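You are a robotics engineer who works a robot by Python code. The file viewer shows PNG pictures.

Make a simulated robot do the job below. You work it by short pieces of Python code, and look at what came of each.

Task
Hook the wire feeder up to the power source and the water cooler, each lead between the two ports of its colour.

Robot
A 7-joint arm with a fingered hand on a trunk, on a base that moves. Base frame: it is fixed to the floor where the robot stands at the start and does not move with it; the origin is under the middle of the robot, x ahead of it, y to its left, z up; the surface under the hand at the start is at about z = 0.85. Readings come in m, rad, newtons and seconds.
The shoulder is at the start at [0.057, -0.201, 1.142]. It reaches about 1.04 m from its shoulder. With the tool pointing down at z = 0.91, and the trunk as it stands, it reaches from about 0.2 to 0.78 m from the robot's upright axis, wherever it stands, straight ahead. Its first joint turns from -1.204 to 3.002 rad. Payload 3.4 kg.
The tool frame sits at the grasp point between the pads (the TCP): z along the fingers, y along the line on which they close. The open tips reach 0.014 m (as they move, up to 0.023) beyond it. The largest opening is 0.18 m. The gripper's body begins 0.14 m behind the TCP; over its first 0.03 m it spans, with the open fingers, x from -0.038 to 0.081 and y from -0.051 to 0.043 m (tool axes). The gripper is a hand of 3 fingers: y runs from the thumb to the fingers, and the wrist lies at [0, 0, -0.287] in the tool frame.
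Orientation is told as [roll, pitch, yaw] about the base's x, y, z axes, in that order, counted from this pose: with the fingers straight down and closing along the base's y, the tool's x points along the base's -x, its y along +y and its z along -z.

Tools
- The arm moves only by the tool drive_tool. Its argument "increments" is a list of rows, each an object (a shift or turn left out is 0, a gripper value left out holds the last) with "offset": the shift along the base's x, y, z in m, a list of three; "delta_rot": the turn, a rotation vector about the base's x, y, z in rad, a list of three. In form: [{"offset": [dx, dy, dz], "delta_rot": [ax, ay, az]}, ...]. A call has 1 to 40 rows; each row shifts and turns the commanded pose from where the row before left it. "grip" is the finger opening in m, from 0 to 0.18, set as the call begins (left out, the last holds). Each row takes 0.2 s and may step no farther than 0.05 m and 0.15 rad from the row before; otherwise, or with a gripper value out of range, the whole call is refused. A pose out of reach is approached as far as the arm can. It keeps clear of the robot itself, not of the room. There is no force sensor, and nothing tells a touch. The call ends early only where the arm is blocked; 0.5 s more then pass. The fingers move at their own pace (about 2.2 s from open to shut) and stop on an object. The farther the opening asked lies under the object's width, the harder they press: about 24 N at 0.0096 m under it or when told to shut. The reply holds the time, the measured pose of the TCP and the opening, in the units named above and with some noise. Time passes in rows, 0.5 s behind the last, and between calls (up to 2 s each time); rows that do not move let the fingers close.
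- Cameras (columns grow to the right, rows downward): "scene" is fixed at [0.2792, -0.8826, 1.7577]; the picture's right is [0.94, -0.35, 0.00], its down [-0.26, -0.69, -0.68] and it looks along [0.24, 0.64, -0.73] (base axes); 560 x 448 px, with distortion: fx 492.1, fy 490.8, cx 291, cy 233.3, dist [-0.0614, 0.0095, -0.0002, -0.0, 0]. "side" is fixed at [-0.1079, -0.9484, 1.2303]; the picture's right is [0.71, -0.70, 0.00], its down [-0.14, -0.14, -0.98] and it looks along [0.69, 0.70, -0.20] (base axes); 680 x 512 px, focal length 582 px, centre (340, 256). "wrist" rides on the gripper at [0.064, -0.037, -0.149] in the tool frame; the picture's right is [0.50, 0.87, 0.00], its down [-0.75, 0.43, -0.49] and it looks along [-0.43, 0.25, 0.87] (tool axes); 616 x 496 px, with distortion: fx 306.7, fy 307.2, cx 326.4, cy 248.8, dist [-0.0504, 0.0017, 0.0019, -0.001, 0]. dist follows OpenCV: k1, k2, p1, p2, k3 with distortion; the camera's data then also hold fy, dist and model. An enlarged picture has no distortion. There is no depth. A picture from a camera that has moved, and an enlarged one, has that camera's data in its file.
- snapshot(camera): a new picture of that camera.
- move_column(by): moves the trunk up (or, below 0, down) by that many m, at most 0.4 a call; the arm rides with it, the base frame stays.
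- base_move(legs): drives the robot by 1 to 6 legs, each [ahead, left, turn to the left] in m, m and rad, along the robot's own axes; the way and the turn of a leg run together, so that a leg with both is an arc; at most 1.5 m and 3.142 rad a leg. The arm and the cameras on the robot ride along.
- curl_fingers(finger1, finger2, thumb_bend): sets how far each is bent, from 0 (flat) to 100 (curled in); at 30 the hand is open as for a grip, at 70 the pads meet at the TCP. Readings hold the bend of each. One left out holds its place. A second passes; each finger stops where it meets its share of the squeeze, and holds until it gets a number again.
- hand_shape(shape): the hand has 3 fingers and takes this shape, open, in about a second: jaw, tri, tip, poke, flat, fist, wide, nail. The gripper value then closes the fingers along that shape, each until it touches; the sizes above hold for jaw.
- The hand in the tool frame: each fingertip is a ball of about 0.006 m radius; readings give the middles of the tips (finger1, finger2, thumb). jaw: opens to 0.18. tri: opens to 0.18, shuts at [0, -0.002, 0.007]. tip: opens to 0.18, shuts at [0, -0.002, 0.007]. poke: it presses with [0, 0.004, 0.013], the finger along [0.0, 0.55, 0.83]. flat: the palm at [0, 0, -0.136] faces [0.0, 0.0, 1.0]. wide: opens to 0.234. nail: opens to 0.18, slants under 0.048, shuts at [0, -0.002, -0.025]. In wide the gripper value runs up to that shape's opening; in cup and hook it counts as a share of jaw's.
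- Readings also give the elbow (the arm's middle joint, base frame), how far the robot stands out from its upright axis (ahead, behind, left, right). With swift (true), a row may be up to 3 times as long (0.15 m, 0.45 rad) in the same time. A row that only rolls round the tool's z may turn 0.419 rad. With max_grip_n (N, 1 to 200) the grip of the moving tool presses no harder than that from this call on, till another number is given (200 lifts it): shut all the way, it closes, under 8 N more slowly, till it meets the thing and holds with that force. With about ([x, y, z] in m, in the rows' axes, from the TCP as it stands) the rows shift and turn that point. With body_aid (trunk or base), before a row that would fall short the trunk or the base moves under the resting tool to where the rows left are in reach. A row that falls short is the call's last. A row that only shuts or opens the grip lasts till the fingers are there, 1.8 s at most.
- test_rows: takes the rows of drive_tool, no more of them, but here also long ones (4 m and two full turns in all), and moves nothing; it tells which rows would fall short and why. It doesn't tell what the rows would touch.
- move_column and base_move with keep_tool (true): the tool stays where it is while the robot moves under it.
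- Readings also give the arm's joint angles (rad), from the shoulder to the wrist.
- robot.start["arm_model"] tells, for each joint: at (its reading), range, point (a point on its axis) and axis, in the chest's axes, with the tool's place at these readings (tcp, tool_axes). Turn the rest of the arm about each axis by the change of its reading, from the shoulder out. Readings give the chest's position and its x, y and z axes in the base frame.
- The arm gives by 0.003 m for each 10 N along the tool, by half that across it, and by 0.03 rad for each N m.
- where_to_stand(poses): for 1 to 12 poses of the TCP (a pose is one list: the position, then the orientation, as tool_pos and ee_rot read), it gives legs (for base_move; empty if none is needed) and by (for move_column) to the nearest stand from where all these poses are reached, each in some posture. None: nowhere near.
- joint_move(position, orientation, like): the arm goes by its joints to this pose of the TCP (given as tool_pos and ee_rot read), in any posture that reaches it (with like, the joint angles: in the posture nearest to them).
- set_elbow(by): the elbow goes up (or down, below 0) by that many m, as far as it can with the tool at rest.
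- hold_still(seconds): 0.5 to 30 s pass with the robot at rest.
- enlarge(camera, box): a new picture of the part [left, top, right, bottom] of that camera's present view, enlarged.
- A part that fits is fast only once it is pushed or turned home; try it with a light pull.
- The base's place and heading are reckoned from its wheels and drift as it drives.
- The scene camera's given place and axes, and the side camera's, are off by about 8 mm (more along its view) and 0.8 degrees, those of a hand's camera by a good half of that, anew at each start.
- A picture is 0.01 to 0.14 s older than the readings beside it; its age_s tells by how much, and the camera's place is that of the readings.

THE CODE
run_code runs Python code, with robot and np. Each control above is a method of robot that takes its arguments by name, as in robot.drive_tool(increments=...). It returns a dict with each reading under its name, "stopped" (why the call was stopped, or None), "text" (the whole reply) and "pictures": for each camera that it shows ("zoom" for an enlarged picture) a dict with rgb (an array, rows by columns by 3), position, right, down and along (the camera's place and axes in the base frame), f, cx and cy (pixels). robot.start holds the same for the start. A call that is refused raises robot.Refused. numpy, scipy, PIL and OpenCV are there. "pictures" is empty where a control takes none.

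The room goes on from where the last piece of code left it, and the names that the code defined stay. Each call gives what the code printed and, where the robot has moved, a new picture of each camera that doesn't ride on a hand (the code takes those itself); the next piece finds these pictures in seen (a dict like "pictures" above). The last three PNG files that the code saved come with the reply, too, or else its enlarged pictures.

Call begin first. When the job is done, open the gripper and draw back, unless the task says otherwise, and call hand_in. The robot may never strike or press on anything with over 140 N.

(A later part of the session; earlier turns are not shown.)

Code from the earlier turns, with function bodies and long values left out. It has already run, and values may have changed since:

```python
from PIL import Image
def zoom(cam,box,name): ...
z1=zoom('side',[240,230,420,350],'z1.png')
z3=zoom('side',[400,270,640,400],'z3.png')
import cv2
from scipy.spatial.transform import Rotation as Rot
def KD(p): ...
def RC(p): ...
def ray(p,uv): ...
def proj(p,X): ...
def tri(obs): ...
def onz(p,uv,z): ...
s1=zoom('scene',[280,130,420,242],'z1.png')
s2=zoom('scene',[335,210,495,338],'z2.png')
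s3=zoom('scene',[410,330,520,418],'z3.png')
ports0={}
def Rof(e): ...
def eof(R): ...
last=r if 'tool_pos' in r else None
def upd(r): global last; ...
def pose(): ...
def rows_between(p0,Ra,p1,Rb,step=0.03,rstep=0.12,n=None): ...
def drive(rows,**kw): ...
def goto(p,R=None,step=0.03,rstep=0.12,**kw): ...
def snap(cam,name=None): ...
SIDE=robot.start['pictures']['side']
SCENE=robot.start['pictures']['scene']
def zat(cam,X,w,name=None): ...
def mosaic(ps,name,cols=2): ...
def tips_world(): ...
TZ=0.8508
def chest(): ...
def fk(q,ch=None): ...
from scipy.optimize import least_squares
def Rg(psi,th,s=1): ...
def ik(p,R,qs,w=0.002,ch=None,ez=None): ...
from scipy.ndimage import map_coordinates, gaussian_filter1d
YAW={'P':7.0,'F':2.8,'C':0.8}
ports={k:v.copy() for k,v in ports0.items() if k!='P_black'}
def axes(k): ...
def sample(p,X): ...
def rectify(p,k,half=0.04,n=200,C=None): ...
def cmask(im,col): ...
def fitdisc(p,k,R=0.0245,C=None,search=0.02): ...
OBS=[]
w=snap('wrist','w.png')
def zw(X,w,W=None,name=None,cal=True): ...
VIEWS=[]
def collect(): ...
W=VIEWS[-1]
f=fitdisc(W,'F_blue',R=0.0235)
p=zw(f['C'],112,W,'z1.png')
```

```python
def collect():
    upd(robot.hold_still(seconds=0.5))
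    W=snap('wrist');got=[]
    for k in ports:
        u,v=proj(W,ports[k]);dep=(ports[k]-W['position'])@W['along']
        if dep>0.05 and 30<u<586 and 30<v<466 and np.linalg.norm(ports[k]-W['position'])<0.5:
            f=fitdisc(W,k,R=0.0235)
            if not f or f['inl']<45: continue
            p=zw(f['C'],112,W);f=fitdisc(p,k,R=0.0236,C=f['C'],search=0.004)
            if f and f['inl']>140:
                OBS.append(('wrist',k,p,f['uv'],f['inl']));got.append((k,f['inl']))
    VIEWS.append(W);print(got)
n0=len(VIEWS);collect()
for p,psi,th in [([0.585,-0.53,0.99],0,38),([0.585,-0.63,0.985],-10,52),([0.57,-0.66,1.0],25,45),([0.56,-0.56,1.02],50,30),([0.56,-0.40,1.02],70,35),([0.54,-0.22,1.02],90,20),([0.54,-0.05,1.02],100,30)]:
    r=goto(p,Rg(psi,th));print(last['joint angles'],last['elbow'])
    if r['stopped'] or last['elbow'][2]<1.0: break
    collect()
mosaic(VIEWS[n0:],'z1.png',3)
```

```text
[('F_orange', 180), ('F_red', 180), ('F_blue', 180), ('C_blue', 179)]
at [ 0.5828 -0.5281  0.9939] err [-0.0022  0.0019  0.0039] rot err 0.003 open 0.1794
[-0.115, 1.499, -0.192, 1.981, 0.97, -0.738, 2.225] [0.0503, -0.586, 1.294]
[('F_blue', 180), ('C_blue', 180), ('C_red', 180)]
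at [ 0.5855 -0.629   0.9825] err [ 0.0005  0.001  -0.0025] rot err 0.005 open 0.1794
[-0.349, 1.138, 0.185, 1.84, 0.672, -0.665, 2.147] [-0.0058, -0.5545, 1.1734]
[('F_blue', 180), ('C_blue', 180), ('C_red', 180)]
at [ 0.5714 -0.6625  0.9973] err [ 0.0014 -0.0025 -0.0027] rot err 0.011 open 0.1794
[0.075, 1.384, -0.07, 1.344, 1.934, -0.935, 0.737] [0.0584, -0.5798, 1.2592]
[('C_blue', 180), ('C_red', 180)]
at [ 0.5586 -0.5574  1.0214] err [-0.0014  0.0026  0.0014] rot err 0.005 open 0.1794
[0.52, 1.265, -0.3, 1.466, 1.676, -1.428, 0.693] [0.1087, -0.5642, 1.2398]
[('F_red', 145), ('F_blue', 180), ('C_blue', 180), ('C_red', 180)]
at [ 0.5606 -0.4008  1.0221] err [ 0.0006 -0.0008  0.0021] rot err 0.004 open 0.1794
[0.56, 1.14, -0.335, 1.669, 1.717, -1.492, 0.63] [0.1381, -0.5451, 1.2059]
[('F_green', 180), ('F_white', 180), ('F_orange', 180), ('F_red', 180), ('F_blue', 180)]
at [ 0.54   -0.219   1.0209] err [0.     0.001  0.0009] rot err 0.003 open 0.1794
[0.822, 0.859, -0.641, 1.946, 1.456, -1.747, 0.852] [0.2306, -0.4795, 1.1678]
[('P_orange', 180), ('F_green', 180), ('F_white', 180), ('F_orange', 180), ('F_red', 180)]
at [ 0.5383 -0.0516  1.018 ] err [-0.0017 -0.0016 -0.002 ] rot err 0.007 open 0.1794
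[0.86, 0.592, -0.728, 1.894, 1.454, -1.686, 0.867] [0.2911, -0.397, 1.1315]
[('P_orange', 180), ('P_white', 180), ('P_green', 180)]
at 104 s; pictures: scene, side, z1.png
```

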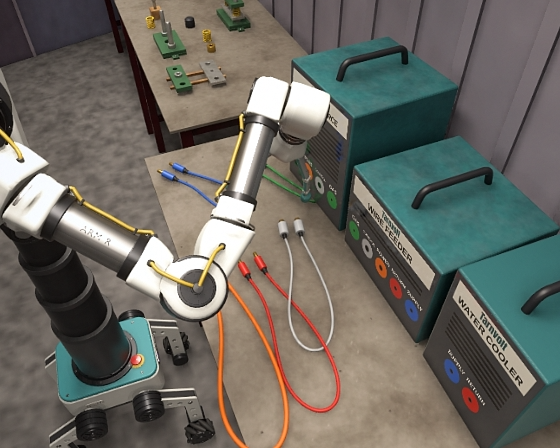

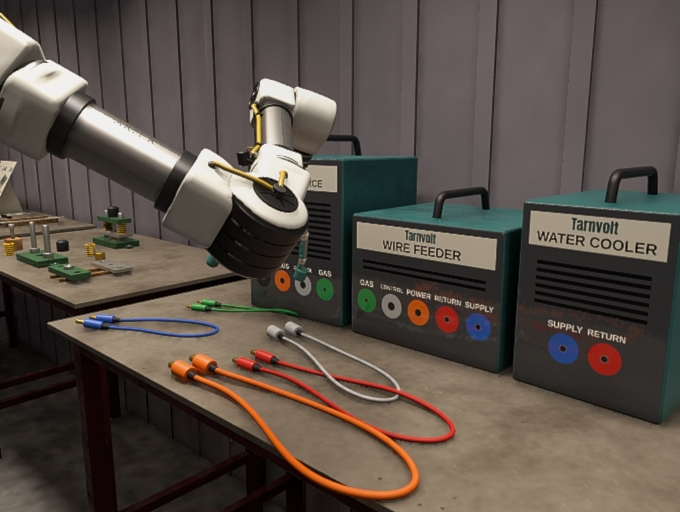

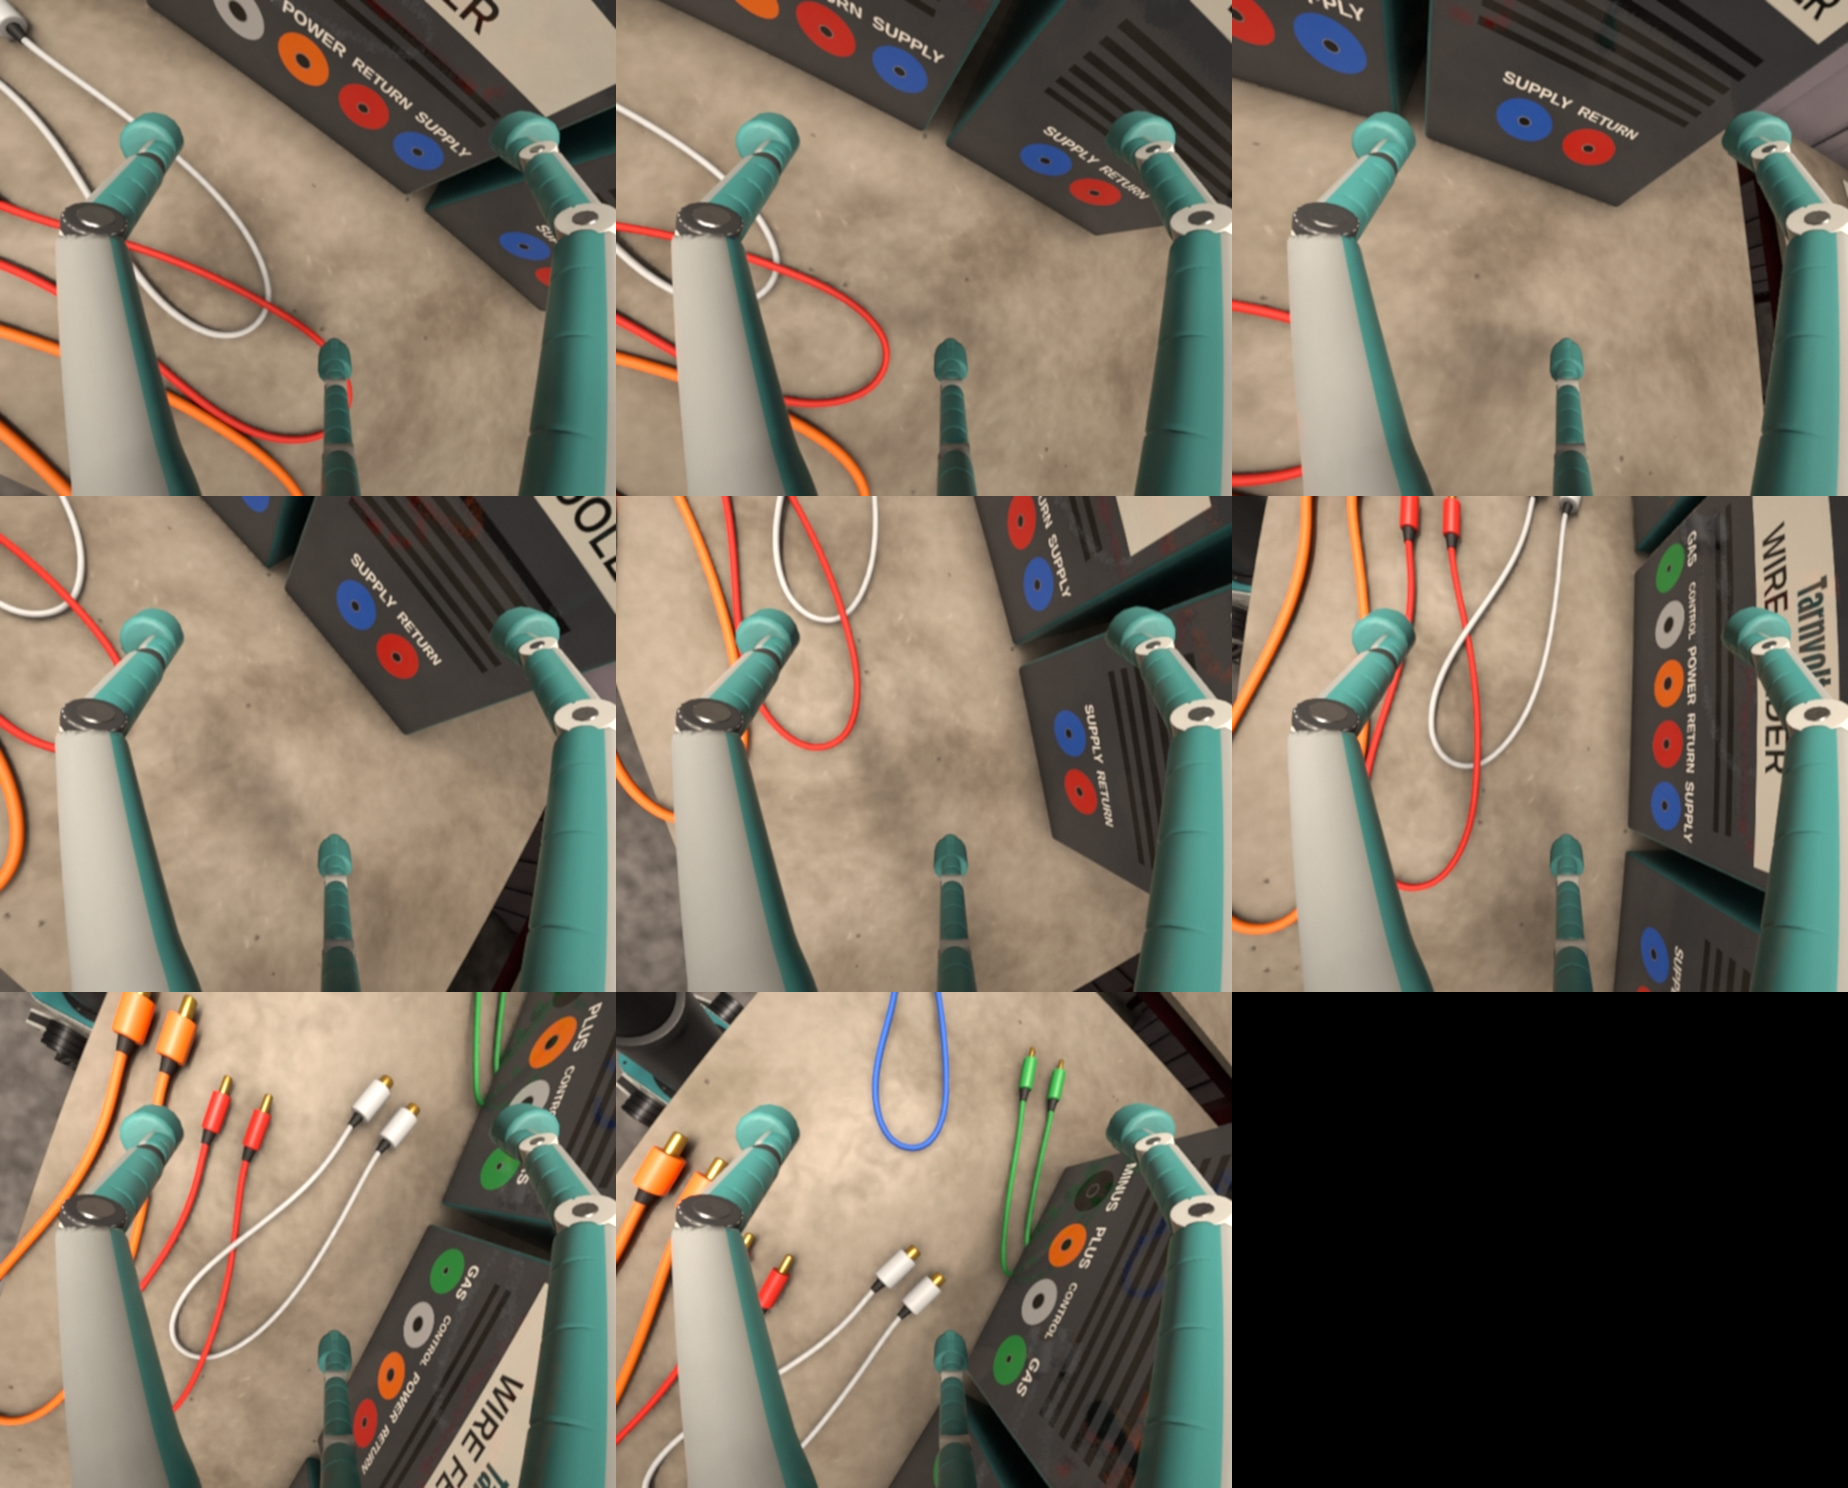

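```python
def corr(p,d):
    q=dict(p);Rc=RC(p);q['position']=np.array(p['position'])+Rc.T@d[:3]
    Rn=Rot.from_rotvec(d[3:]).as_matrix().T@Rc
    q['right'],q['down'],q['along']=Rn;return q
keys=list(ports);cams=['wrist','side','scene']
def unpack(x): return {c:x[6*i:6*i+6] for i,c in enumerate(cams)},{k:x[18+3*i:21+3*i] for i,k in enumerate(keys)}
def res(x):
    D,Pp=unpack(x);o=[]
    for cam,k,p,uv,inl in OBS:
        q=corr(p,D[cam]);dep=(Pp[k]-q['position'])@q['along']
        o+=list((proj(q,Pp[k])-uv)/p['f']*dep*1000)
    for c in cams: o+=list(D[c][:3]/0.008*0.3)+list(D[c][3:]/0.014*0.3)
    return np.array(o)
x0=np.r_[np.zeros(18),np.concatenate([ports[k] for k in keys])]
s=least_squares(res,x0,loss='soft_l1',f_scale=0.5,x_scale=0.001)
DC,PP=unpack(s.x);rr=s.fun[:2*len(OBS)].reshape(-1,2)
print(DC)
for c in cams: print(c,np.sqrt((rr[[o[0]==c for o in OBS]]**2).mean()))
for k in keys: print(k,PP[k])
for o,e in zip(OBS,rr):
    if o[0]=='wrist': print(o[1],o[2]['position'].round(2),e.round(2))
```

```text
{'wrist': array([-0.0041, -0.0013, -0.0036, -0.0045, -0.0068,  0.0001]), 'side': array([-0.0006,  0.0006, -0.0048,  0.0016, -0.003 ,  0.001 ]), 'scene': array([-0.0033, -0.0018, -0.0034, -0.0077, -0.0007, -0.0025])}
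wrist 0.5100579752638372
side 0.09112106591966933
scene 0.10052242722158691
P_orange [0.6616 0.0154 0.9298]
P_white [ 0.6689 -0.044   0.9297]
P_green [ 0.6764 -0.1035  0.9296]
F_green [ 0.6851 -0.2124  0.9263]
F_white [ 0.6887 -0.2722  0.9259]
F_orange [ 0.692  -0.3324  0.9256]
F_red [ 0.6953 -0.3922  0.9256]
F_blue [ 0.6988 -0.452   0.9256]
C_blue [ 0.7017 -0.5962  0.9249]
C_red [ 0.7024 -0.6564  0.9245]
P_orange [ 0.43 -0.11  1.17] [-0.35  0.06]
P_white [ 0.43 -0.11  1.17] [-0.41  0.15]
P_green [ 0.43 -0.11  1.17] [-0.29  0.18]
F_green [ 0.43 -0.11  1.17] [-0.28  0.39]
F_white [ 0.43 -0.11  1.17] [-0.38  0.25]
P_orange [ 0.5  -0.01  1.14] [0.11 0.37]
P_white [ 0.5  -0.01  1.14] [-0.11  0.14]
P_green [ 0.5  -0.01  1.14] [-0.18 -0.15]
F_green [ 0.5  -0.01  1.14] [-0.29 -0.54]
P_orange [ 0.48 -0.11  1.12] [0.76 0.11]
P_white [ 0.48 -0.11  1.12] [0.59 0.05]
P_green [ 0.48 -0.11  1.12] [0.61 0.02]
F_green [ 0.48 -0.11  1.12] [ 0.5  -0.07]
F_white [ 0.48 -0.11  1.12] [ 0.29 -0.28]
P_green [ 0.53 -0.19  1.15] [-0.24  0.61]
F_green [ 0.53 -0.19  1.15] [-0.1   0.44]
F_white [ 0.53 -0.19  1.15] [-0.15  0.26]
F_orange [ 0.53 -0.19  1.15] [0.07 0.45]
F_red [ 0.53 -0.19  1.15] [0.29 0.49]
F_green [ 0.5  -0.31  1.12] [ 0.55 -0.71]
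F_white [ 0.5  -0.31  1.12] [ 0.37 -0.85]
F_orange [ 0.5  -0.31  1.12] [ 0.38 -0.66]
F_red [ 0.5  -0.31  1.12] [ 0.25 -0.88]
F_orange [ 0.53 -0.39  1.14] [-0.26 -0.59]
F_red [ 0.53 -0.39  1.14] [-0.3  -0.82]
F_orange [ 0.53 -0.39  1.14] [-0.3  -0.66]
F_red [ 0.53 -0.39  1.14] [-0.32 -0.87]
F_blue [ 0.53 -0.39  1.14] [-0.15 -1.17]
C_blue [ 0.53 -0.39  1.14] [ 0.14 -1.04]
F_blue [ 0.54 -0.49  1.15] [0.07 0.28]
C_blue [ 0.54 -0.49  1.15] [0.25 0.14]
C_red [ 0.54 -0.49  1.15] [ 0.32 -0.02]
F_blue [ 0.52 -0.58  1.12] [-0.38  0.73]
C_blue [ 0.52 -0.58  1.12] [-0.96  0.43]
C_red [ 0.52 -0.58  1.12] [-1.25  0.21]
C_blue [ 0.5  -0.65  1.15] [ 0.01 -0.04]
C_red [ 0.5  -0.65  1.15] [-0.26 -0.41]
F_red [ 0.52 -0.55  1.18] [0.09 0.7 ]
F_blue [ 0.52 -0.55  1.18] [0.3 0.4]
C_blue [ 0.52 -0.55  1.18] [0.1  0.54]
C_red [ 0.52 -0.55  1.18] [0.16 0.47]
F_green [ 0.52 -0.42  1.18] [0.09 0.02]
F_white [ 0.52 -0.42  1.18] [0.05 0.18]
F_orange [ 0.52 -0.42  1.18] [-0.14  0.59]
F_red [ 0.52 -0.42  1.18] [-0.18  0.36]
F_blue [ 0.52 -0.42  1.18] [0.09 0.19]
P_orange [ 0.5  -0.21  1.18] [-0.01 -1.32]
F_green [ 0.5  -0.21  1.18] [-0.32 -0.38]
F_white [ 0.5  -0.21  1.18] [-0.18 -0.43]
F_orange [ 0.5  -0.21  1.18] [-0.45 -0.33]
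F_red [ 0.5  -0.21  1.18] [-0.31 -0.36]
P_orange [ 0.51 -0.08  1.18] [ 1.75 -0.1 ]
P_white [ 0.51 -0.08  1.18] [1.47 0.06]
P_green [ 0.51 -0.08  1.18] [1.3  0.21]
at 104 s; pictures: none, as the robot has not moved
```

```python
ports={k:PP[k].copy() for k in keys};YAW={'P':7.1,'F':3.3,'C':0.8}
SIDE0,SCENE0=SIDE,SCENE
SIDE=corr(SIDE0,DC['side']);SCENE=corr(SCENE0,DC['scene'])
def save(p,name): Image.fromarray(p['rgb'] if isinstance(p,dict) else p).save(name)
def snap(cam,name=None):
    p=corr(robot.snapshot(camera=cam)['pictures'][cam],DC[cam]);p['tool']=pose()
    if name: save(p,name)
    return p
def zat(cam,X,w,name=None,W=None):
    P={'side':SIDE,'scene':SCENE}.get(cam) or W or snap('wrist')
    H,Wd=P['rgb'].shape[:2];u,v=proj(P,X);h=w*H/Wd
    l=int(round(min(max(u-w/2,0),Wd-w)));t=int(round(min(max(v-h/2,0),H-h)))
    p=corr(robot.enlarge(camera=cam,box=[l,t,l+int(w),t+int(round(h))])['pictures']['zoom'],DC[cam]);p['tool']=pose()
    if name: save(p,name)
    return p
def topview(p,C,z,half=0.06,n=600,psi=90,grid=0.01):
    # ortho view of plane z, direction psi points up; returns image and pixel->world map
    a=np.array([np.cos(np.radians(psi)),np.sin(np.radians(psi)),0]);rt=np.array([a[1],-a[0],0]);C=np.array([C[0],C[1],z])
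    s=(np.arange(n)+.5)/n*2*half-half
    im=np.nan_to_num(sample(p,C+s[None,:,None]*rt-s[:,None,None]*a)).astype(np.uint8).copy()
    return im,(lambda u,v:C+(u/n*2*half-half)*rt-(v/n*2*half-half)*a)
goto([0.575,-0.085,0.95],Rg(80,20))
print(last['joint angles'],last['elbow'])
W=snap('wrist','w.png')
pz=zat('wrist',[0.575,-0.095,0.863],170,'z1.png',W)
im,mp=topview(pz,[0.575,-0.095],0.863,psi=80);save(im,'z2.png')
```

```text
at [ 0.578  -0.087   0.9528] err [ 0.003  -0.002   0.0028] rot err 0.003 open 0.1794
[0.815, 0.59, -0.822, 1.862, 1.173, -1.632, 1.129] [0.2783, -0.3977, 1.1206]
at 105 s; pictures: scene, side, w.png, z1.png, z2.png
```

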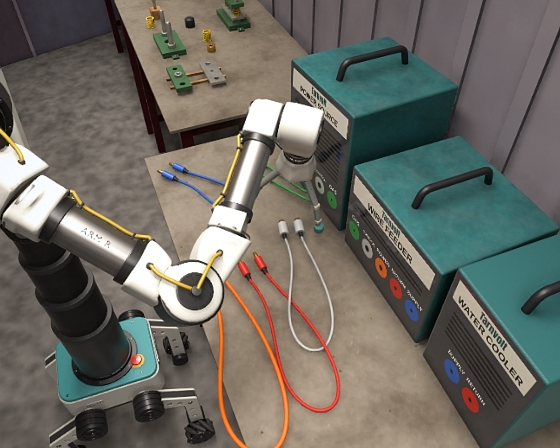

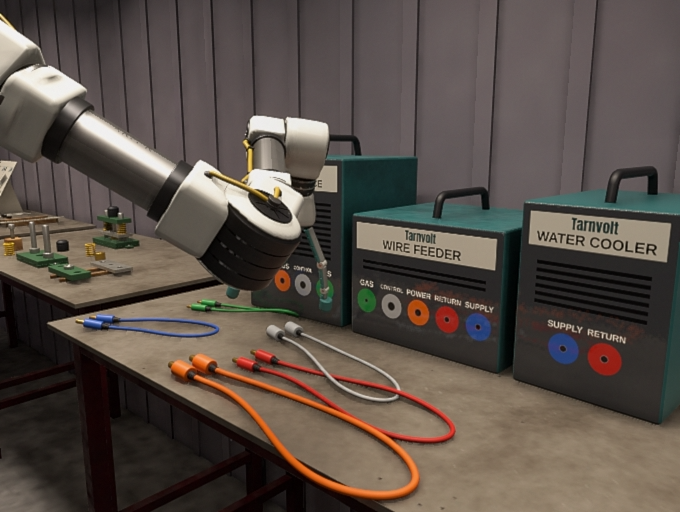

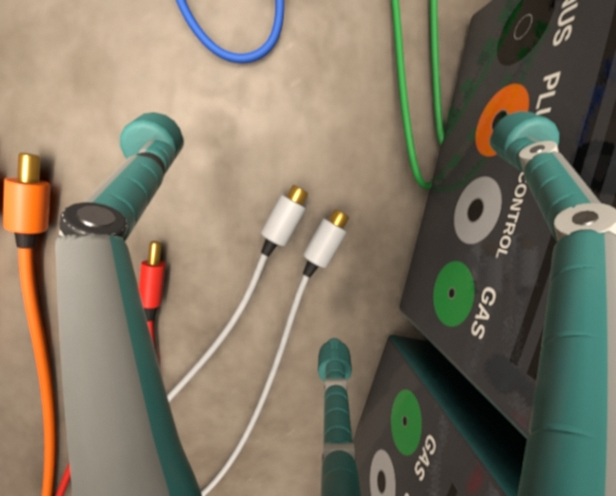

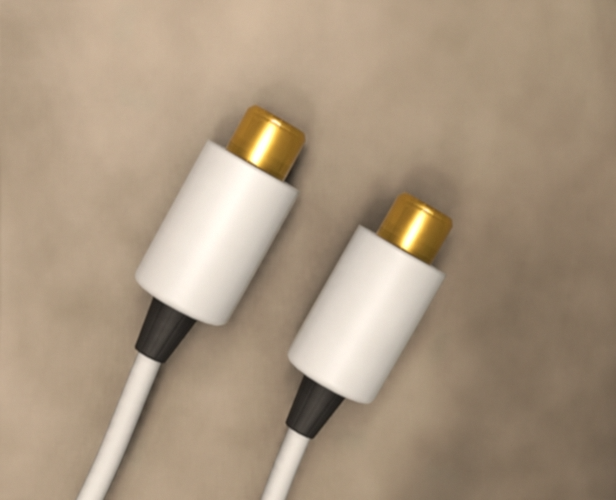

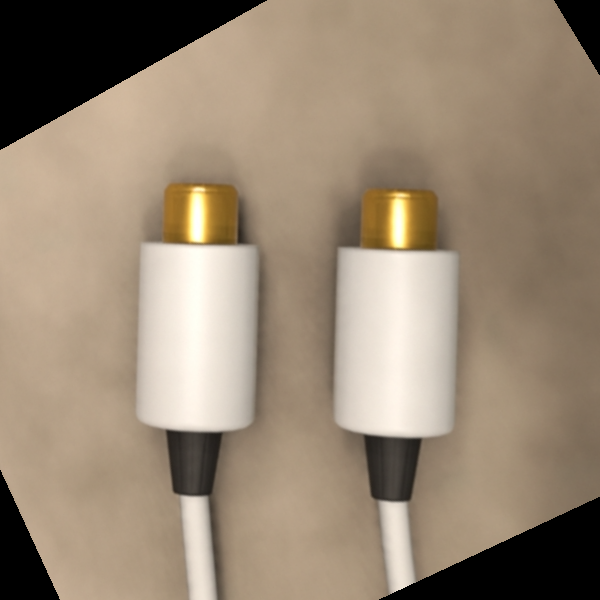

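```python
DIM={'white':dict(r=0.012,Lb=0.036,rp=0.0075,Lp=0.012,rb0=0.0056,rb1=0.0038,Lboot=0.014)}
def parts(d):
    r,Lb,rp,Lp=d['r'],d['Lb'],d['rp'],d['Lp'];c=0.0012;b=0.002
    return {'pin':[(0,rp),(Lp-c,rp),(Lp-0.3*c,rp-0.3*c),(Lp,rp-c)],
            'body':[(0,r-0.0005),(-0.0006,r),(-Lb+b,r),(-Lb+0.3*b,r-0.3*b),(-Lb,r-b)],
            'boot':[(-Lb,d['rb0']),(-Lb-d['Lboot'],d['rb1'])]}
def frame(a):
    l=np.cross([0,0,1.],a);l/=np.linalg.norm(l);return l,np.cross(a,l)
ANG=np.linspace(0,2*np.pi,64,endpoint=False)
def hulls(p,F,a,d):
    l,u=frame(a);ring=np.cos(ANG)[:,None]*l+np.sin(ANG)[:,None]*u;out={}
    for k,pr in parts(d).items():
        X=np.concatenate([F+s*a+r*ring for s,r in pr]);uv=proj(p,X)
        out[k]=uv[cv2.convexHull(uv.astype(np.float32),returnPoints=False)[:,0]]
    return out
def sdist(h,pts):
    e=np.roll(h,-1,0)-h;n=np.c_[e[:,1],-e[:,0]];n/=np.linalg.norm(n,axis=1)[:,None]+1e-12
    if ((h.mean(0)-h[0])@n[0])>0: n=-n
    D=pts@n.T-(h*n).sum(1);return D.max(1),n[D.argmax(1)]
def teal(S): return (S[...,1]>S[...,0]*1.25)&(S[...,2]>S[...,0]*1.15)&(S[...,2]>0.72*S[...,1])&(S[...,2]<1.15*S[...,1])
def edges(p,F,a,d,win):
    H=hulls(p,F,a,d);sc=p['f']/((F-p['position'])@p['along']);im=p['rgb'].astype(float);out={}
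    for k,h in H.items():
        hh=np.r_[h,h[:1]];L=np.r_[0,np.cumsum(np.linalg.norm(np.diff(hh,axis=0),axis=1))]
        t=np.arange(0,L[-1],0.0007*sc);P=np.c_[np.interp(t,L,hh[:,0]),np.interp(t,L,hh[:,1])]
        _,N=sdist(h,P);ok=np.ones(len(P),bool)
        for k2,h2 in H.items():
            if k2!=k: ok&=sdist(h2,P)[0]>0.0008*sc
        o=np.linspace(-win-0.0006,win+0.0006,61)*sc;Q=P[:,None]+N[:,None]*o[None,:,None]
        S=np.stack([map_coordinates(im[...,c],[Q[...,1]-.5,Q[...,0]-.5],order=1,cval=np.nan) for c in range(3)],-1)
        ok&=~np.isnan(S).any((1,2));S=np.nan_to_num(S)
        ch=S/(S.sum(-1,keepdims=True)+30)*600;Fe=np.concatenate([ch,S.mean(-1,keepdims=True)*0.7],-1)
        G=np.linalg.norm(gaussian_filter1d(Fe,max(1,0.8/(o[1]-o[0])),axis=1,order=1),axis=-1)/(o[1]-o[0])
        G[:,abs(o)>win*sc]=0;i=G.argmax(1);T=teal(S)
        ok&=(G.max(1)>3)&(T[:,:31].mean(1)<0.15)&(abs(o[i])<win*sc*0.93)
        ok&=~np.array([T[j,i[j]:].mean()>0.3 for j in range(len(P))])
        out[k]=Q[np.arange(len(P)),i][ok]
    return out,sc
def avec(psi,el): return np.array([np.cos(el)*np.cos(psi),np.cos(el)*np.sin(psi),np.sin(el)])
def fitplug(ps,F,a,d,wins=(0.003,0.002,0.0012,0.0007),ontable=False,free=(),wz=0.0):
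    d=dict(d);x=np.r_[F,np.arctan2(a[1],a[0]),np.arcsin(a[2]),[d[k] for k in free]];xi=x.copy()
    for win in wins:
        d.update(zip(free,x[5:]));E=[edges(p,x[:3],avec(x[3],x[4]),d,win) for p in ps]
        def f(x):
            dd=dict(d);dd.update(zip(free,x[5:]));o=[]
            for p,(e,sc) in zip(ps,E):
                H=hulls(p,x[:3],avec(x[3],x[4]),dd)
                for k in e:
                    if len(e[k]): o+=list(sdist(H[k],e[k])[0]/sc*1000*(0.5 if k=='boot' else 1))
            if ontable: o+=[(x[2]-TZ-dd['r'])*1e3]*60+[x[4]*30]*60
            return np.array(o+list((x[:3]-xi[:3])*20)+list((x[3:5]-xi[3:5])*1))
        s=least_squares(f,x,loss='cauchy',f_scale=max(0.12,win*150),x_scale=np.r_[[.001]*3,.03,.03,[.001]*len(free)],max_nfev=25);x=s.x
    d.update(zip(free,x[5:]))
    return dict(F=x[:3],a=avec(x[3],x[4]),psi=np.degrees(x[3]),el=np.degrees(x[4]),d=d,n=[sum(len(v) for v in e.values()) for e,_ in E],med=np.median(abs(s.fun)),E=E)
def overlay(p,fits,E=None):
    im=p['rgb'].copy()
    for f in fits:
        for h in hulls(p,f['F'],f['a'],f['d']).values(): cv2.polylines(im,[((h-.5)*16).astype(np.int32)],True,(255,0,255),1,cv2.LINE_AA,4)
    if E:
        for v in E[0].values():
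            for q in v: cv2.circle(im,(int(q[0]),int(q[1])),1,(0,255,255),-1)
    return im
def show(f): print('F',f['F'],'psi %.1f el %.1f'%(f['psi'],f['el']),'n',f['n'],'med %.2f'%f['med'],{k:round(float(v),4) for k,v in f['d'].items()})
ps_=zat('scene',[0.575,-0.095,0.863],94);pd_=zat('side',[0.575,-0.095,0.863],114)
f1=fitplug([pz],mp(200,243),avec(np.radians(79),0),DIM['white'],ontable=True,free=('r','Lb','rp','Lp','rb0','rb1','Lboot'));show(f1)
f2=fitplug([pz],mp(399,249),avec(np.radians(79),0),DIM['white'],ontable=True,free=('r','Lb','rp','Lp','rb0','rb1','Lboot'));show(f2)
f3=fitplug([pz,ps_,pd_],f1['F'],f1['a'],f1['d']);show(f3)
mosaic([overlay(pz,[f1,f2],f1['E'][0]),overlay(ps_,[f1,f2]),overlay(pd_,[f1,f2])],'z1.png')
```

```text
F [ 0.5572 -0.0805  0.8626] psi 78.5 el -0.0 n [221] med 0.03 {'r': 0.0118, 'Lb': 0.0359, 'rp': 0.0072, 'Lp': 0.0119, 'rb0': 0.0058, 'rb1': 0.0038, 'Lboot': 0.0137}
F [ 0.5962 -0.0885  0.8626] psi 78.3 el -0.0 n [217] med 0.01 {'r': 0.0118, 'Lb': 0.036, 'rp': 0.0072, 'Lp': 0.0119, 'rb0': 0.0058, 'rb1': 0.0038, 'Lboot': 0.0137}
F [ 0.5572 -0.0806  0.8622] psi 78.6 el 0.4 n [221, 105, 87] med 0.08 {'r': 0.0118, 'Lb': 0.0359, 'rp': 0.0072, 'Lp': 0.0119, 'rb0': 0.0058, 'rb1': 0.0038, 'Lboot': 0.0137}
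at 105 s; pictures: z1.png
```

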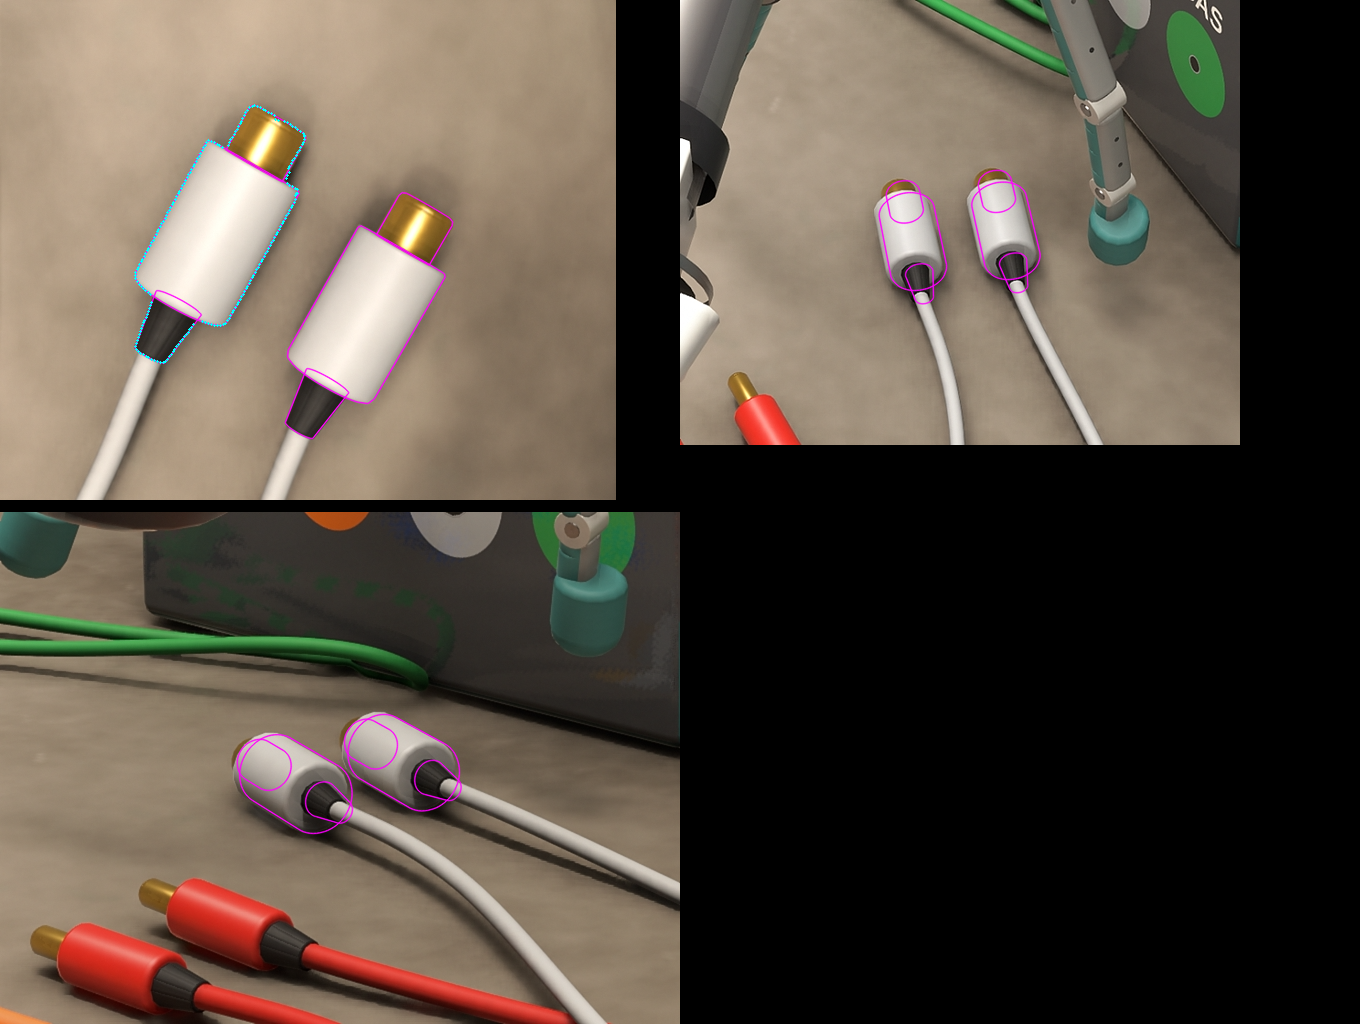

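```python
DIM['white']={k:float(v) for k,v in f1['d'].items()}
TH=38;RB=0.007
def perr(p,R):
    p1,R1=pose();return np.array(p)-p1,Rot.from_matrix(R@R1.T).as_rotvec()
def settle(p,R,tol=0.0005,rtol=0.005,n=6,gain=0.8):
    for i in range(n):
        e,w=perr(p,R)
        if np.linalg.norm(e)<tol and np.linalg.norm(w)<rtol: break
        if np.linalg.norm(e)>0.012: print('settle: too far',e);break
        upd(robot.drive_tool(increments=[{'offset':(e*gain).tolist(),'delta_rot':(w*gain).tolist()},{'offset':[0,0,0]}]))
    e,w=perr(p,R);print('settled',i,'err mm',(e*1000).round(1),'rot',w.round(3))
def grasp_pose(f,sc=-0.019,clear=0.0015,th=None):
    th=TH if th is None else th
    ft=np.array(last['fingertips']);xf=(ft[0,0]-ft[1,0])/2;yf=ft[:2,1].mean();r=f['d']['r']
    du=xf*np.sin(np.radians(th));yG=yf-np.sqrt((r+RB)**2-du**2)-clear
    R=Rg(f['psi'],th);G=f['F']+sc*f['a'];G[2]=max(TZ+r,TZ+RB+0.0008+du)
    return G-R@np.array([0,yG,0.007]),R
upd(robot.curl_fingers(finger1=68.5,finger2=68.5,thumb_bend=52));upd(robot.hold_still(seconds=1));print(last['fingertips'])
pg,Rgr=grasp_pose(f1)
goto(pg+[0,0,0.035],Rgr);settle(pg+[0,0,0.035],Rgr)
print(last['joint angles'],last['elbow'])
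W=snap('wrist','w.png');pz=zat('wrist',f1['F']-0.019*f1['a'],170,W=W)
f=fitplug([pz],f1['F'],f1['a'],DIM['white'],ontable=True);show(f);save(overlay(pz,[f],f['E'][0]),'z1.png')
```

```text
[[0.01, 0.0059, 0.0072], [-0.0102, 0.006, 0.0072], [0.0003, -0.0469, 0.0069]]
at [ 0.5619 -0.1068  0.9032] err [-0.0037 -0.0008 -0.0021] rot err 0.004 open 0.0385
settled 5 err mm [ 1.  -0.  -0.7] rot [-0.001 -0.004 -0.   ]
[0.552, 0.712, -0.648, 1.862, 1.306, -1.309, 0.904] [0.2004, -0.4358, 1.086]
F [ 0.5568 -0.0809  0.8627] psi 78.8 el -0.0 n [221] med 0.02 {'r': 0.0118, 'Lb': 0.0359, 'rp': 0.0072, 'Lp': 0.0119, 'rb0': 0.0058, 'rb1': 0.0038, 'Lboot': 0.0137}
at 113 s; pictures: scene, side, w.png, z1.png
```

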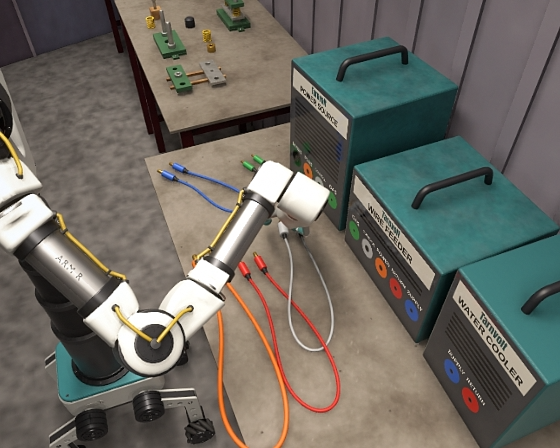

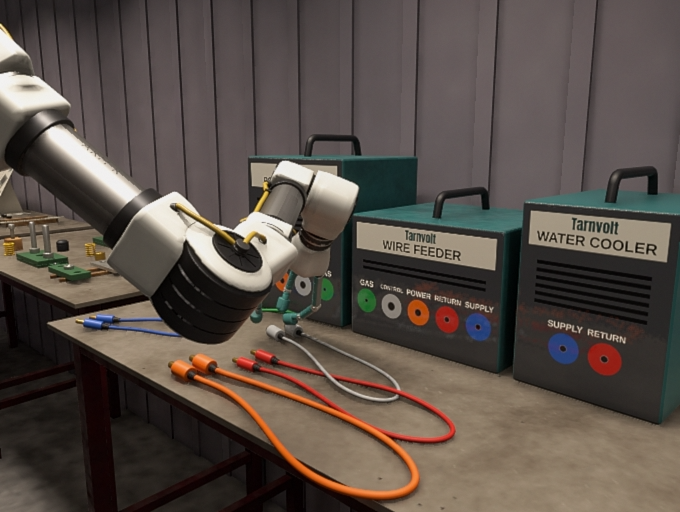

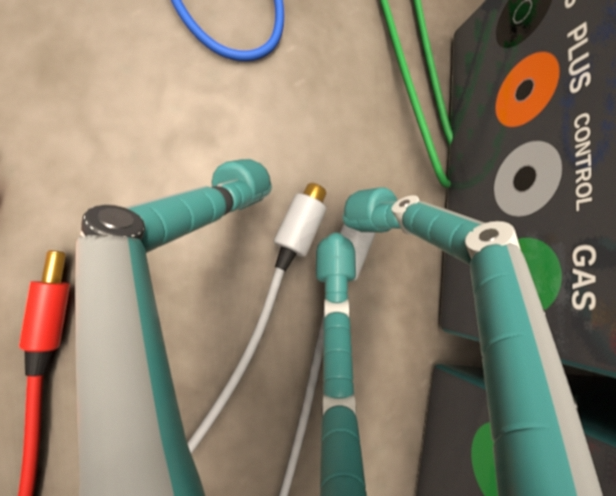

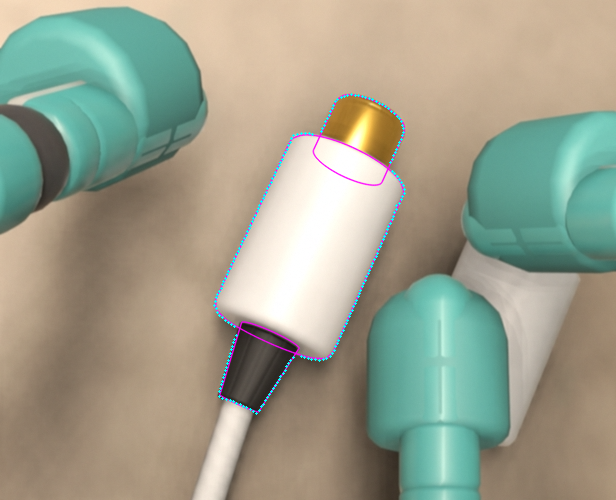

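```python
def creep(p,R,step=0.008,gain=0.6,verbose=True):
    # straight path in short calls; sideways error is corrected as it goes
    p=np.array(p);p0,_=pose();n=int(max(1,np.ceil(np.linalg.norm(p-p0)/step)));d=(p-p0)/n
    for i in range(n):
        e,w=perr(p0+d*i,R)
        r=upd(robot.drive_tool(increments=[{'offset':((d+gain*e)/2).tolist(),'delta_rot':(gain*w/2).tolist()}]*2))
        e,w=perr(p0+d*(i+1),R)
        if verbose: print(i,'err mm',(e*1000).round(1),'rot',w.round(3))
        if r['stopped'] or np.linalg.norm(e)>0.006: print('creep halted',e);return False
    return True
pg,Rgr=grasp_pose(f)
creep(pg,Rgr,step=0.007)
W=snap('wrist','w.png');pz=zat('wrist',f1['F']-0.019*f1['a'],170,W=W)
f=fitplug([pz],f['F'],f['a'],DIM['white'],ontable=True);show(f)
mosaic([overlay(pz,[f],f['E'][0]),zat('side',f['F'],114)],'z1.png')
```

```text
0 err mm [-1.3  0.4 -1.2] rot [0.002 0.004 0.006]
1 err mm [ 0.5 -0.9  1.9] rot [ 0.001  0.005 -0.005]
2 err mm [-1.9 -0.8 -0.4] rot [ 0.001  0.003 -0.006]
3 err mm [-0.8  1.3  1.4] rot [0.001 0.002 0.006]
4 err mm [ 0.9 -0.4 -0.4] rot [-0.005 -0.006 -0.004]
5 err mm [1.  0.2 0.7] rot [ 0.007 -0.005  0.004]
F [ 0.5566 -0.0806  0.8627] psi 78.7 el -0.0 n [201] med 0.02 {'r': 0.0118, 'Lb': 0.0359, 'rp': 0.0072, 'Lp': 0.0119, 'rb0': 0.0058, 'rb1': 0.0038, 'Lboot': 0.0137}
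at 118 s; pictures: scene, side, w.png, z1.png
```

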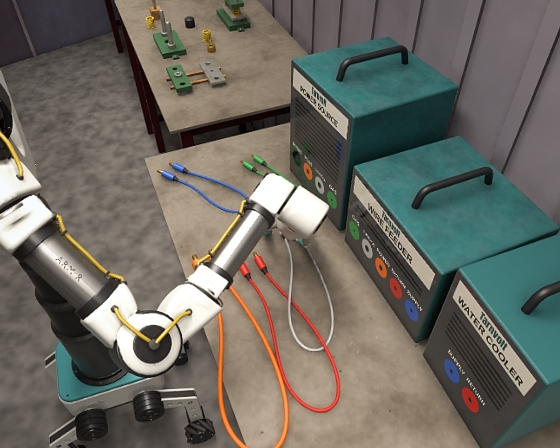

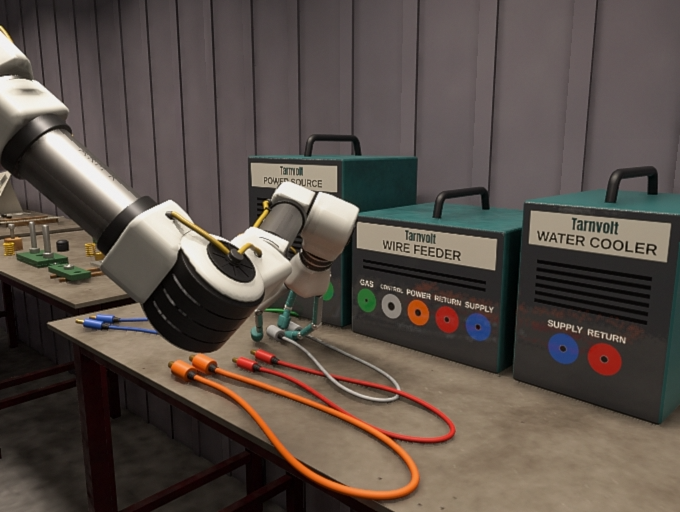

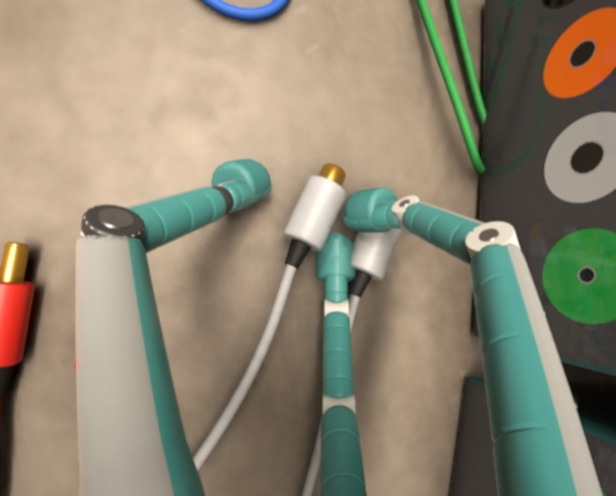

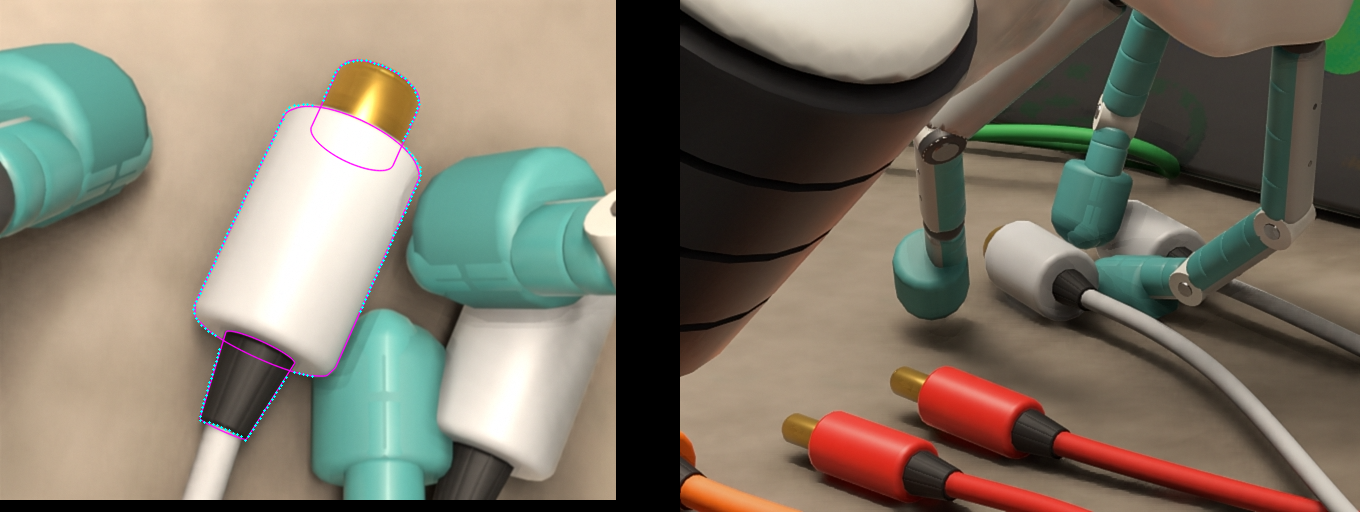

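```python
upd(robot.curl_fingers(thumb_bend=70));print(last['bend'],last['fingertips'],last['opening'])
upd(robot.hold_still(seconds=1));print(last['bend'],last['fingertips'],last['opening'])
def inhand(f):
    p,R=pose();return dict(F=R.T@(f['F']-p),a=R.T@f['a'],d=f['d'])
def outhand(h):
    p,R=pose();return p+R@h['F'],R@h['a']
def meas(h,wins=(0.003,0.002,0.0012,0.0007),extra=(),w=150):
    F,a=outhand(h);pz=zat('wrist',F-0.016*a,w);ps=[pz]+[zat(c,F-0.016*a,{'side':114,'scene':94}[c]) for c in extra]
    f=fitplug(ps,F,a,h['d'],wins=wins);h2=inhand(f)
    print('plug F',f['F'],'psi %.1f el %.1f'%(f['psi'],f['el']),'n',f['n'],'med %.2f'%f['med'],'| in hand',(h2['F']*1000).round(1),'tilt %.1f skew %.1f'%(np.degrees(np.arctan2(h2['a'][2],h2['a'][0])),np.degrees(np.arcsin(h2['a'][1]))))
    return h2,f,[overlay(p,[f],e) for p,e in zip(ps,f['E'])]
h=inhand(f);h,f,o1=meas(h)
drive([{'offset':[0,0,0.008]}]*4)
print(last['bend'],last['fingertips'],last['opening'])
h,f,o2=meas(h)
h_,f_,o3=meas(h,extra=('side',))
mosaic(o1+o2+o3,'z1.png')
```

```text
[67.0, 67.0, 66.0] [[0.01, 0.0072, 0.0073], [-0.0104, 0.0065, 0.0079], [0.0007, -0.0238, 0.011]] 0.0173
[68.0, 68.0, 65.0] [[0.0108, 0.0051, 0.008], [-0.0095, 0.0045, 0.0079], [-0.0001, -0.0258, 0.0109]] 0.0176
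plug F [ 0.5612 -0.0815  0.8646] psi 75.1 el -3.3 n [139] med 0.04 | in hand [15.6 -9.6 19.2] tilt 40.8 skew 3.3
[68.0, 68.0, 65.0] [[0.0108, 0.0051, 0.008], [-0.0105, 0.0037, 0.0075], [-0.0004, -0.0257, 0.0118]] 0.0176
plug F [ 0.5616 -0.0826  0.8949] psi 74.2 el -3.7 n [135] med 0.04 | in hand [13.1 -9.6 18.4] tilt 41.3 skew 4.2
plug F [ 0.5618 -0.0824  0.8944] psi 74.6 el -1.2 n [140, 29] med 0.08 | in hand [12.9 -9.5 18.9] tilt 38.7 skew 3.9
at 122 s; pictures: scene, side, z1.png
```

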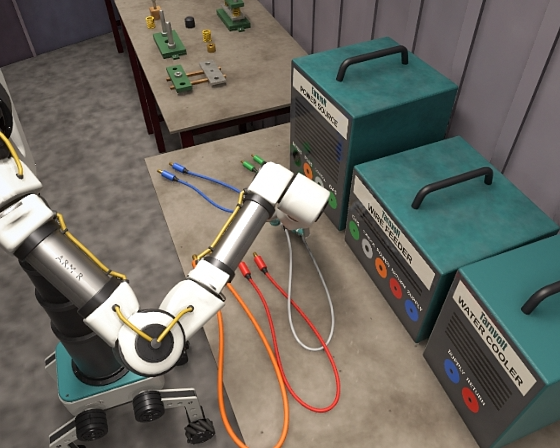

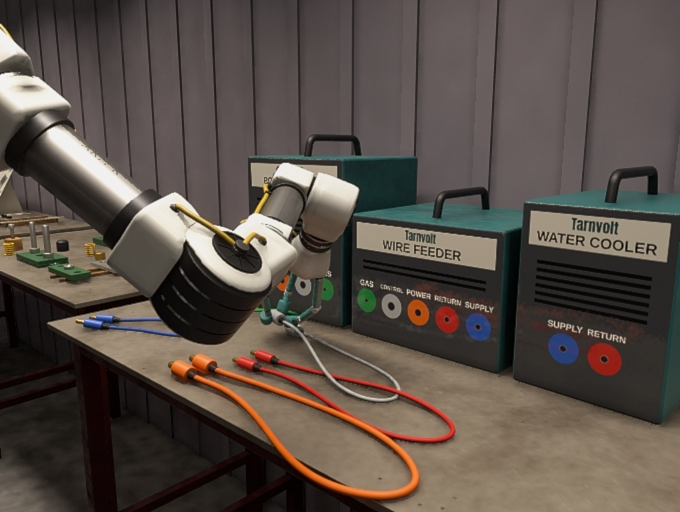

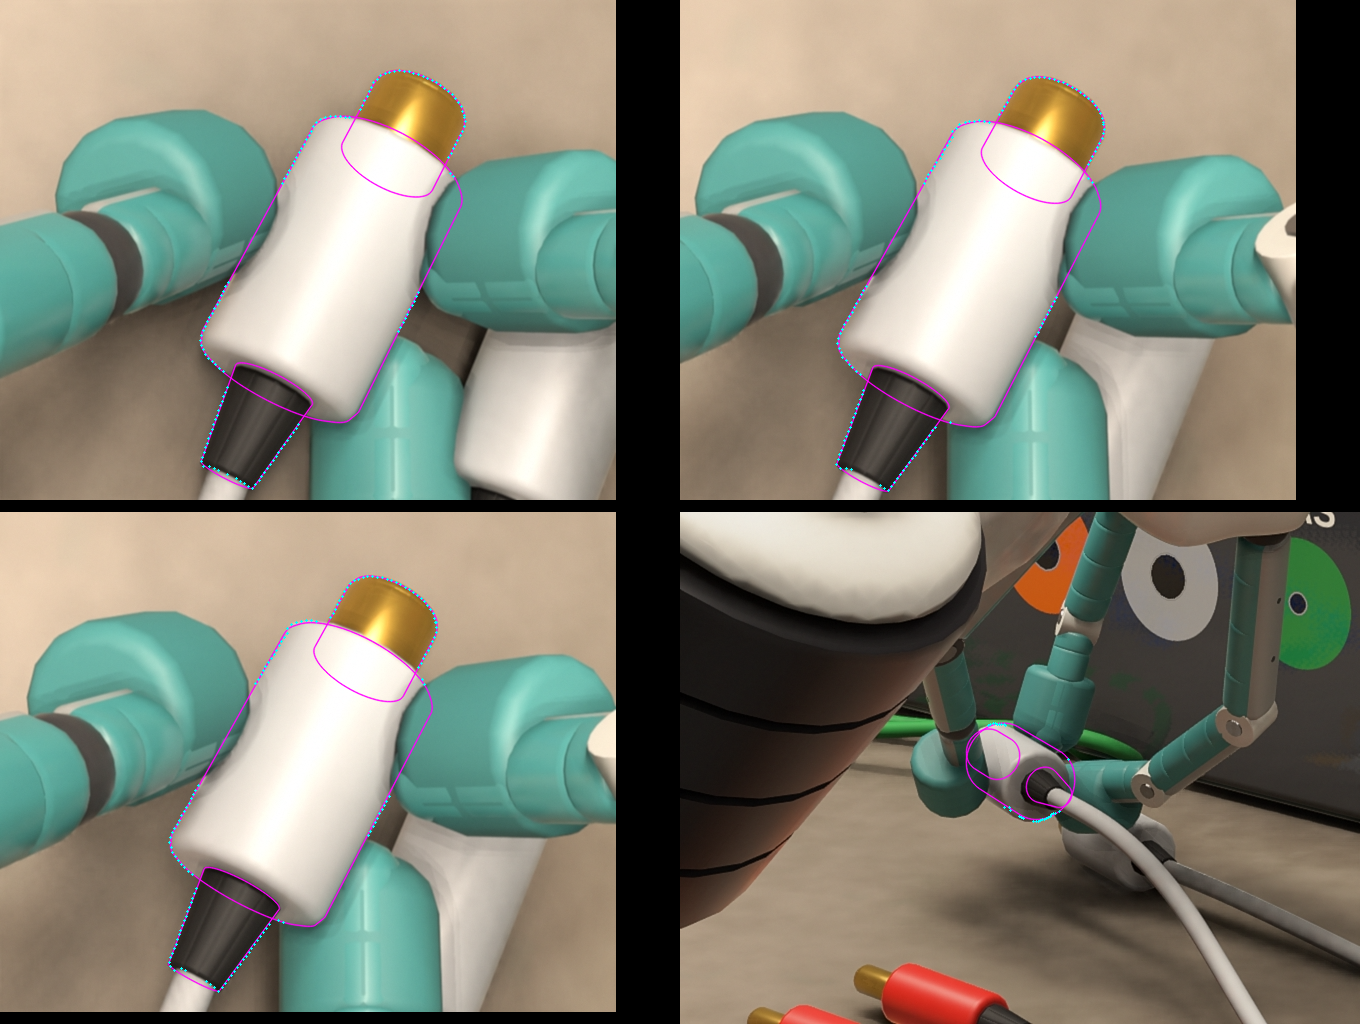

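```python
def tool_for(h,k,gap,dl=0,du=0,C=None):
    # tool pose that puts the pin tip 'gap' in front of port k, plug on the port's axis
    a,l,u=axes(k);Rn=Rg(YAW[k[0]],TH);ah=Rn@h['a'];ax=np.cross(ah,a);s=np.linalg.norm(ax)
    R=Rot.from_rotvec(ax/max(s,1e-9)*np.arctan2(s,ah@a)).as_matrix()@Rn
    F=(ports[k] if C is None else C)-(gap+h['d']['Lp'])*a+dl*l+du*u
    return F-R@h['F'],R
def rel(h,k,C=None):
    F,ap=outhand(h);a,l,u=axes(k);t=F+h['d']['Lp']*ap-(ports[k] if C is None else C)
    return np.array([t@a,t@l,t@u])*1000,np.degrees([np.arctan2(ap@l,ap@a),np.arcsin(ap@u)])
k='P_white'
p1,R1=tool_for(h,k,0.06);goto([0.565,-0.10,0.935],step=0.015)
goto(p1,R1,step=0.015,rstep=0.08)
p1,R1=tool_for(h,k,0.03);goto(p1,R1,step=0.01)
print(last['joint angles'],last['elbow'],last['fingertips'])
h,f,o2=meas(h)
h_,f_,o3=meas(h,extra=('side','scene'))
print(rel(h,k),rel(h_,k))
W=snap('wrist','w.png')
mosaic(o2+o3,'z1.png')
```

```text
at [ 0.565  -0.1031  0.937 ] err [ 0.     -0.0031  0.002 ] rot err 0.003 open 0.0176
at [ 0.5765 -0.0643  0.9342] err [-0.0015  0.0023 -0.0007] rot err 0.003 open 0.0173
at [ 0.6091 -0.0637  0.9349] err [ 0.0014 -0.0008 -0.    ] rot err 0.004 open 0.0173
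[0.349, 0.321, -0.731, 2.049, 0.066, -1.477, 2.199] [0.1684, -0.3021, 0.9908] [[0.0108, 0.0051, 0.008], [-0.0096, 0.0043, 0.0082], [-0.0004, -0.0257, 0.0118]]
plug F [ 0.6292 -0.0483  0.9304] psi 8.4 el -1.0 n [133] med 0.04 | in hand [ 14.2 -11.1  18.3] tilt 42.2 skew 3.1
plug F [ 0.6295 -0.0483  0.9299] psi 8.8 el 1.2 n [135, 42, 79] med 0.09 | in hand [ 14.  -11.1  18.9] tilt 40.0 skew 2.7
(array([-28.0702,   0.9409,   0.5264]), array([ 1.2952, -0.9804])) (array([-27.8137,   1.02  ,   0.4345]), array([1.7217, 1.2214]))
at 128 s; pictures: scene, side, w.png, z1.png
```

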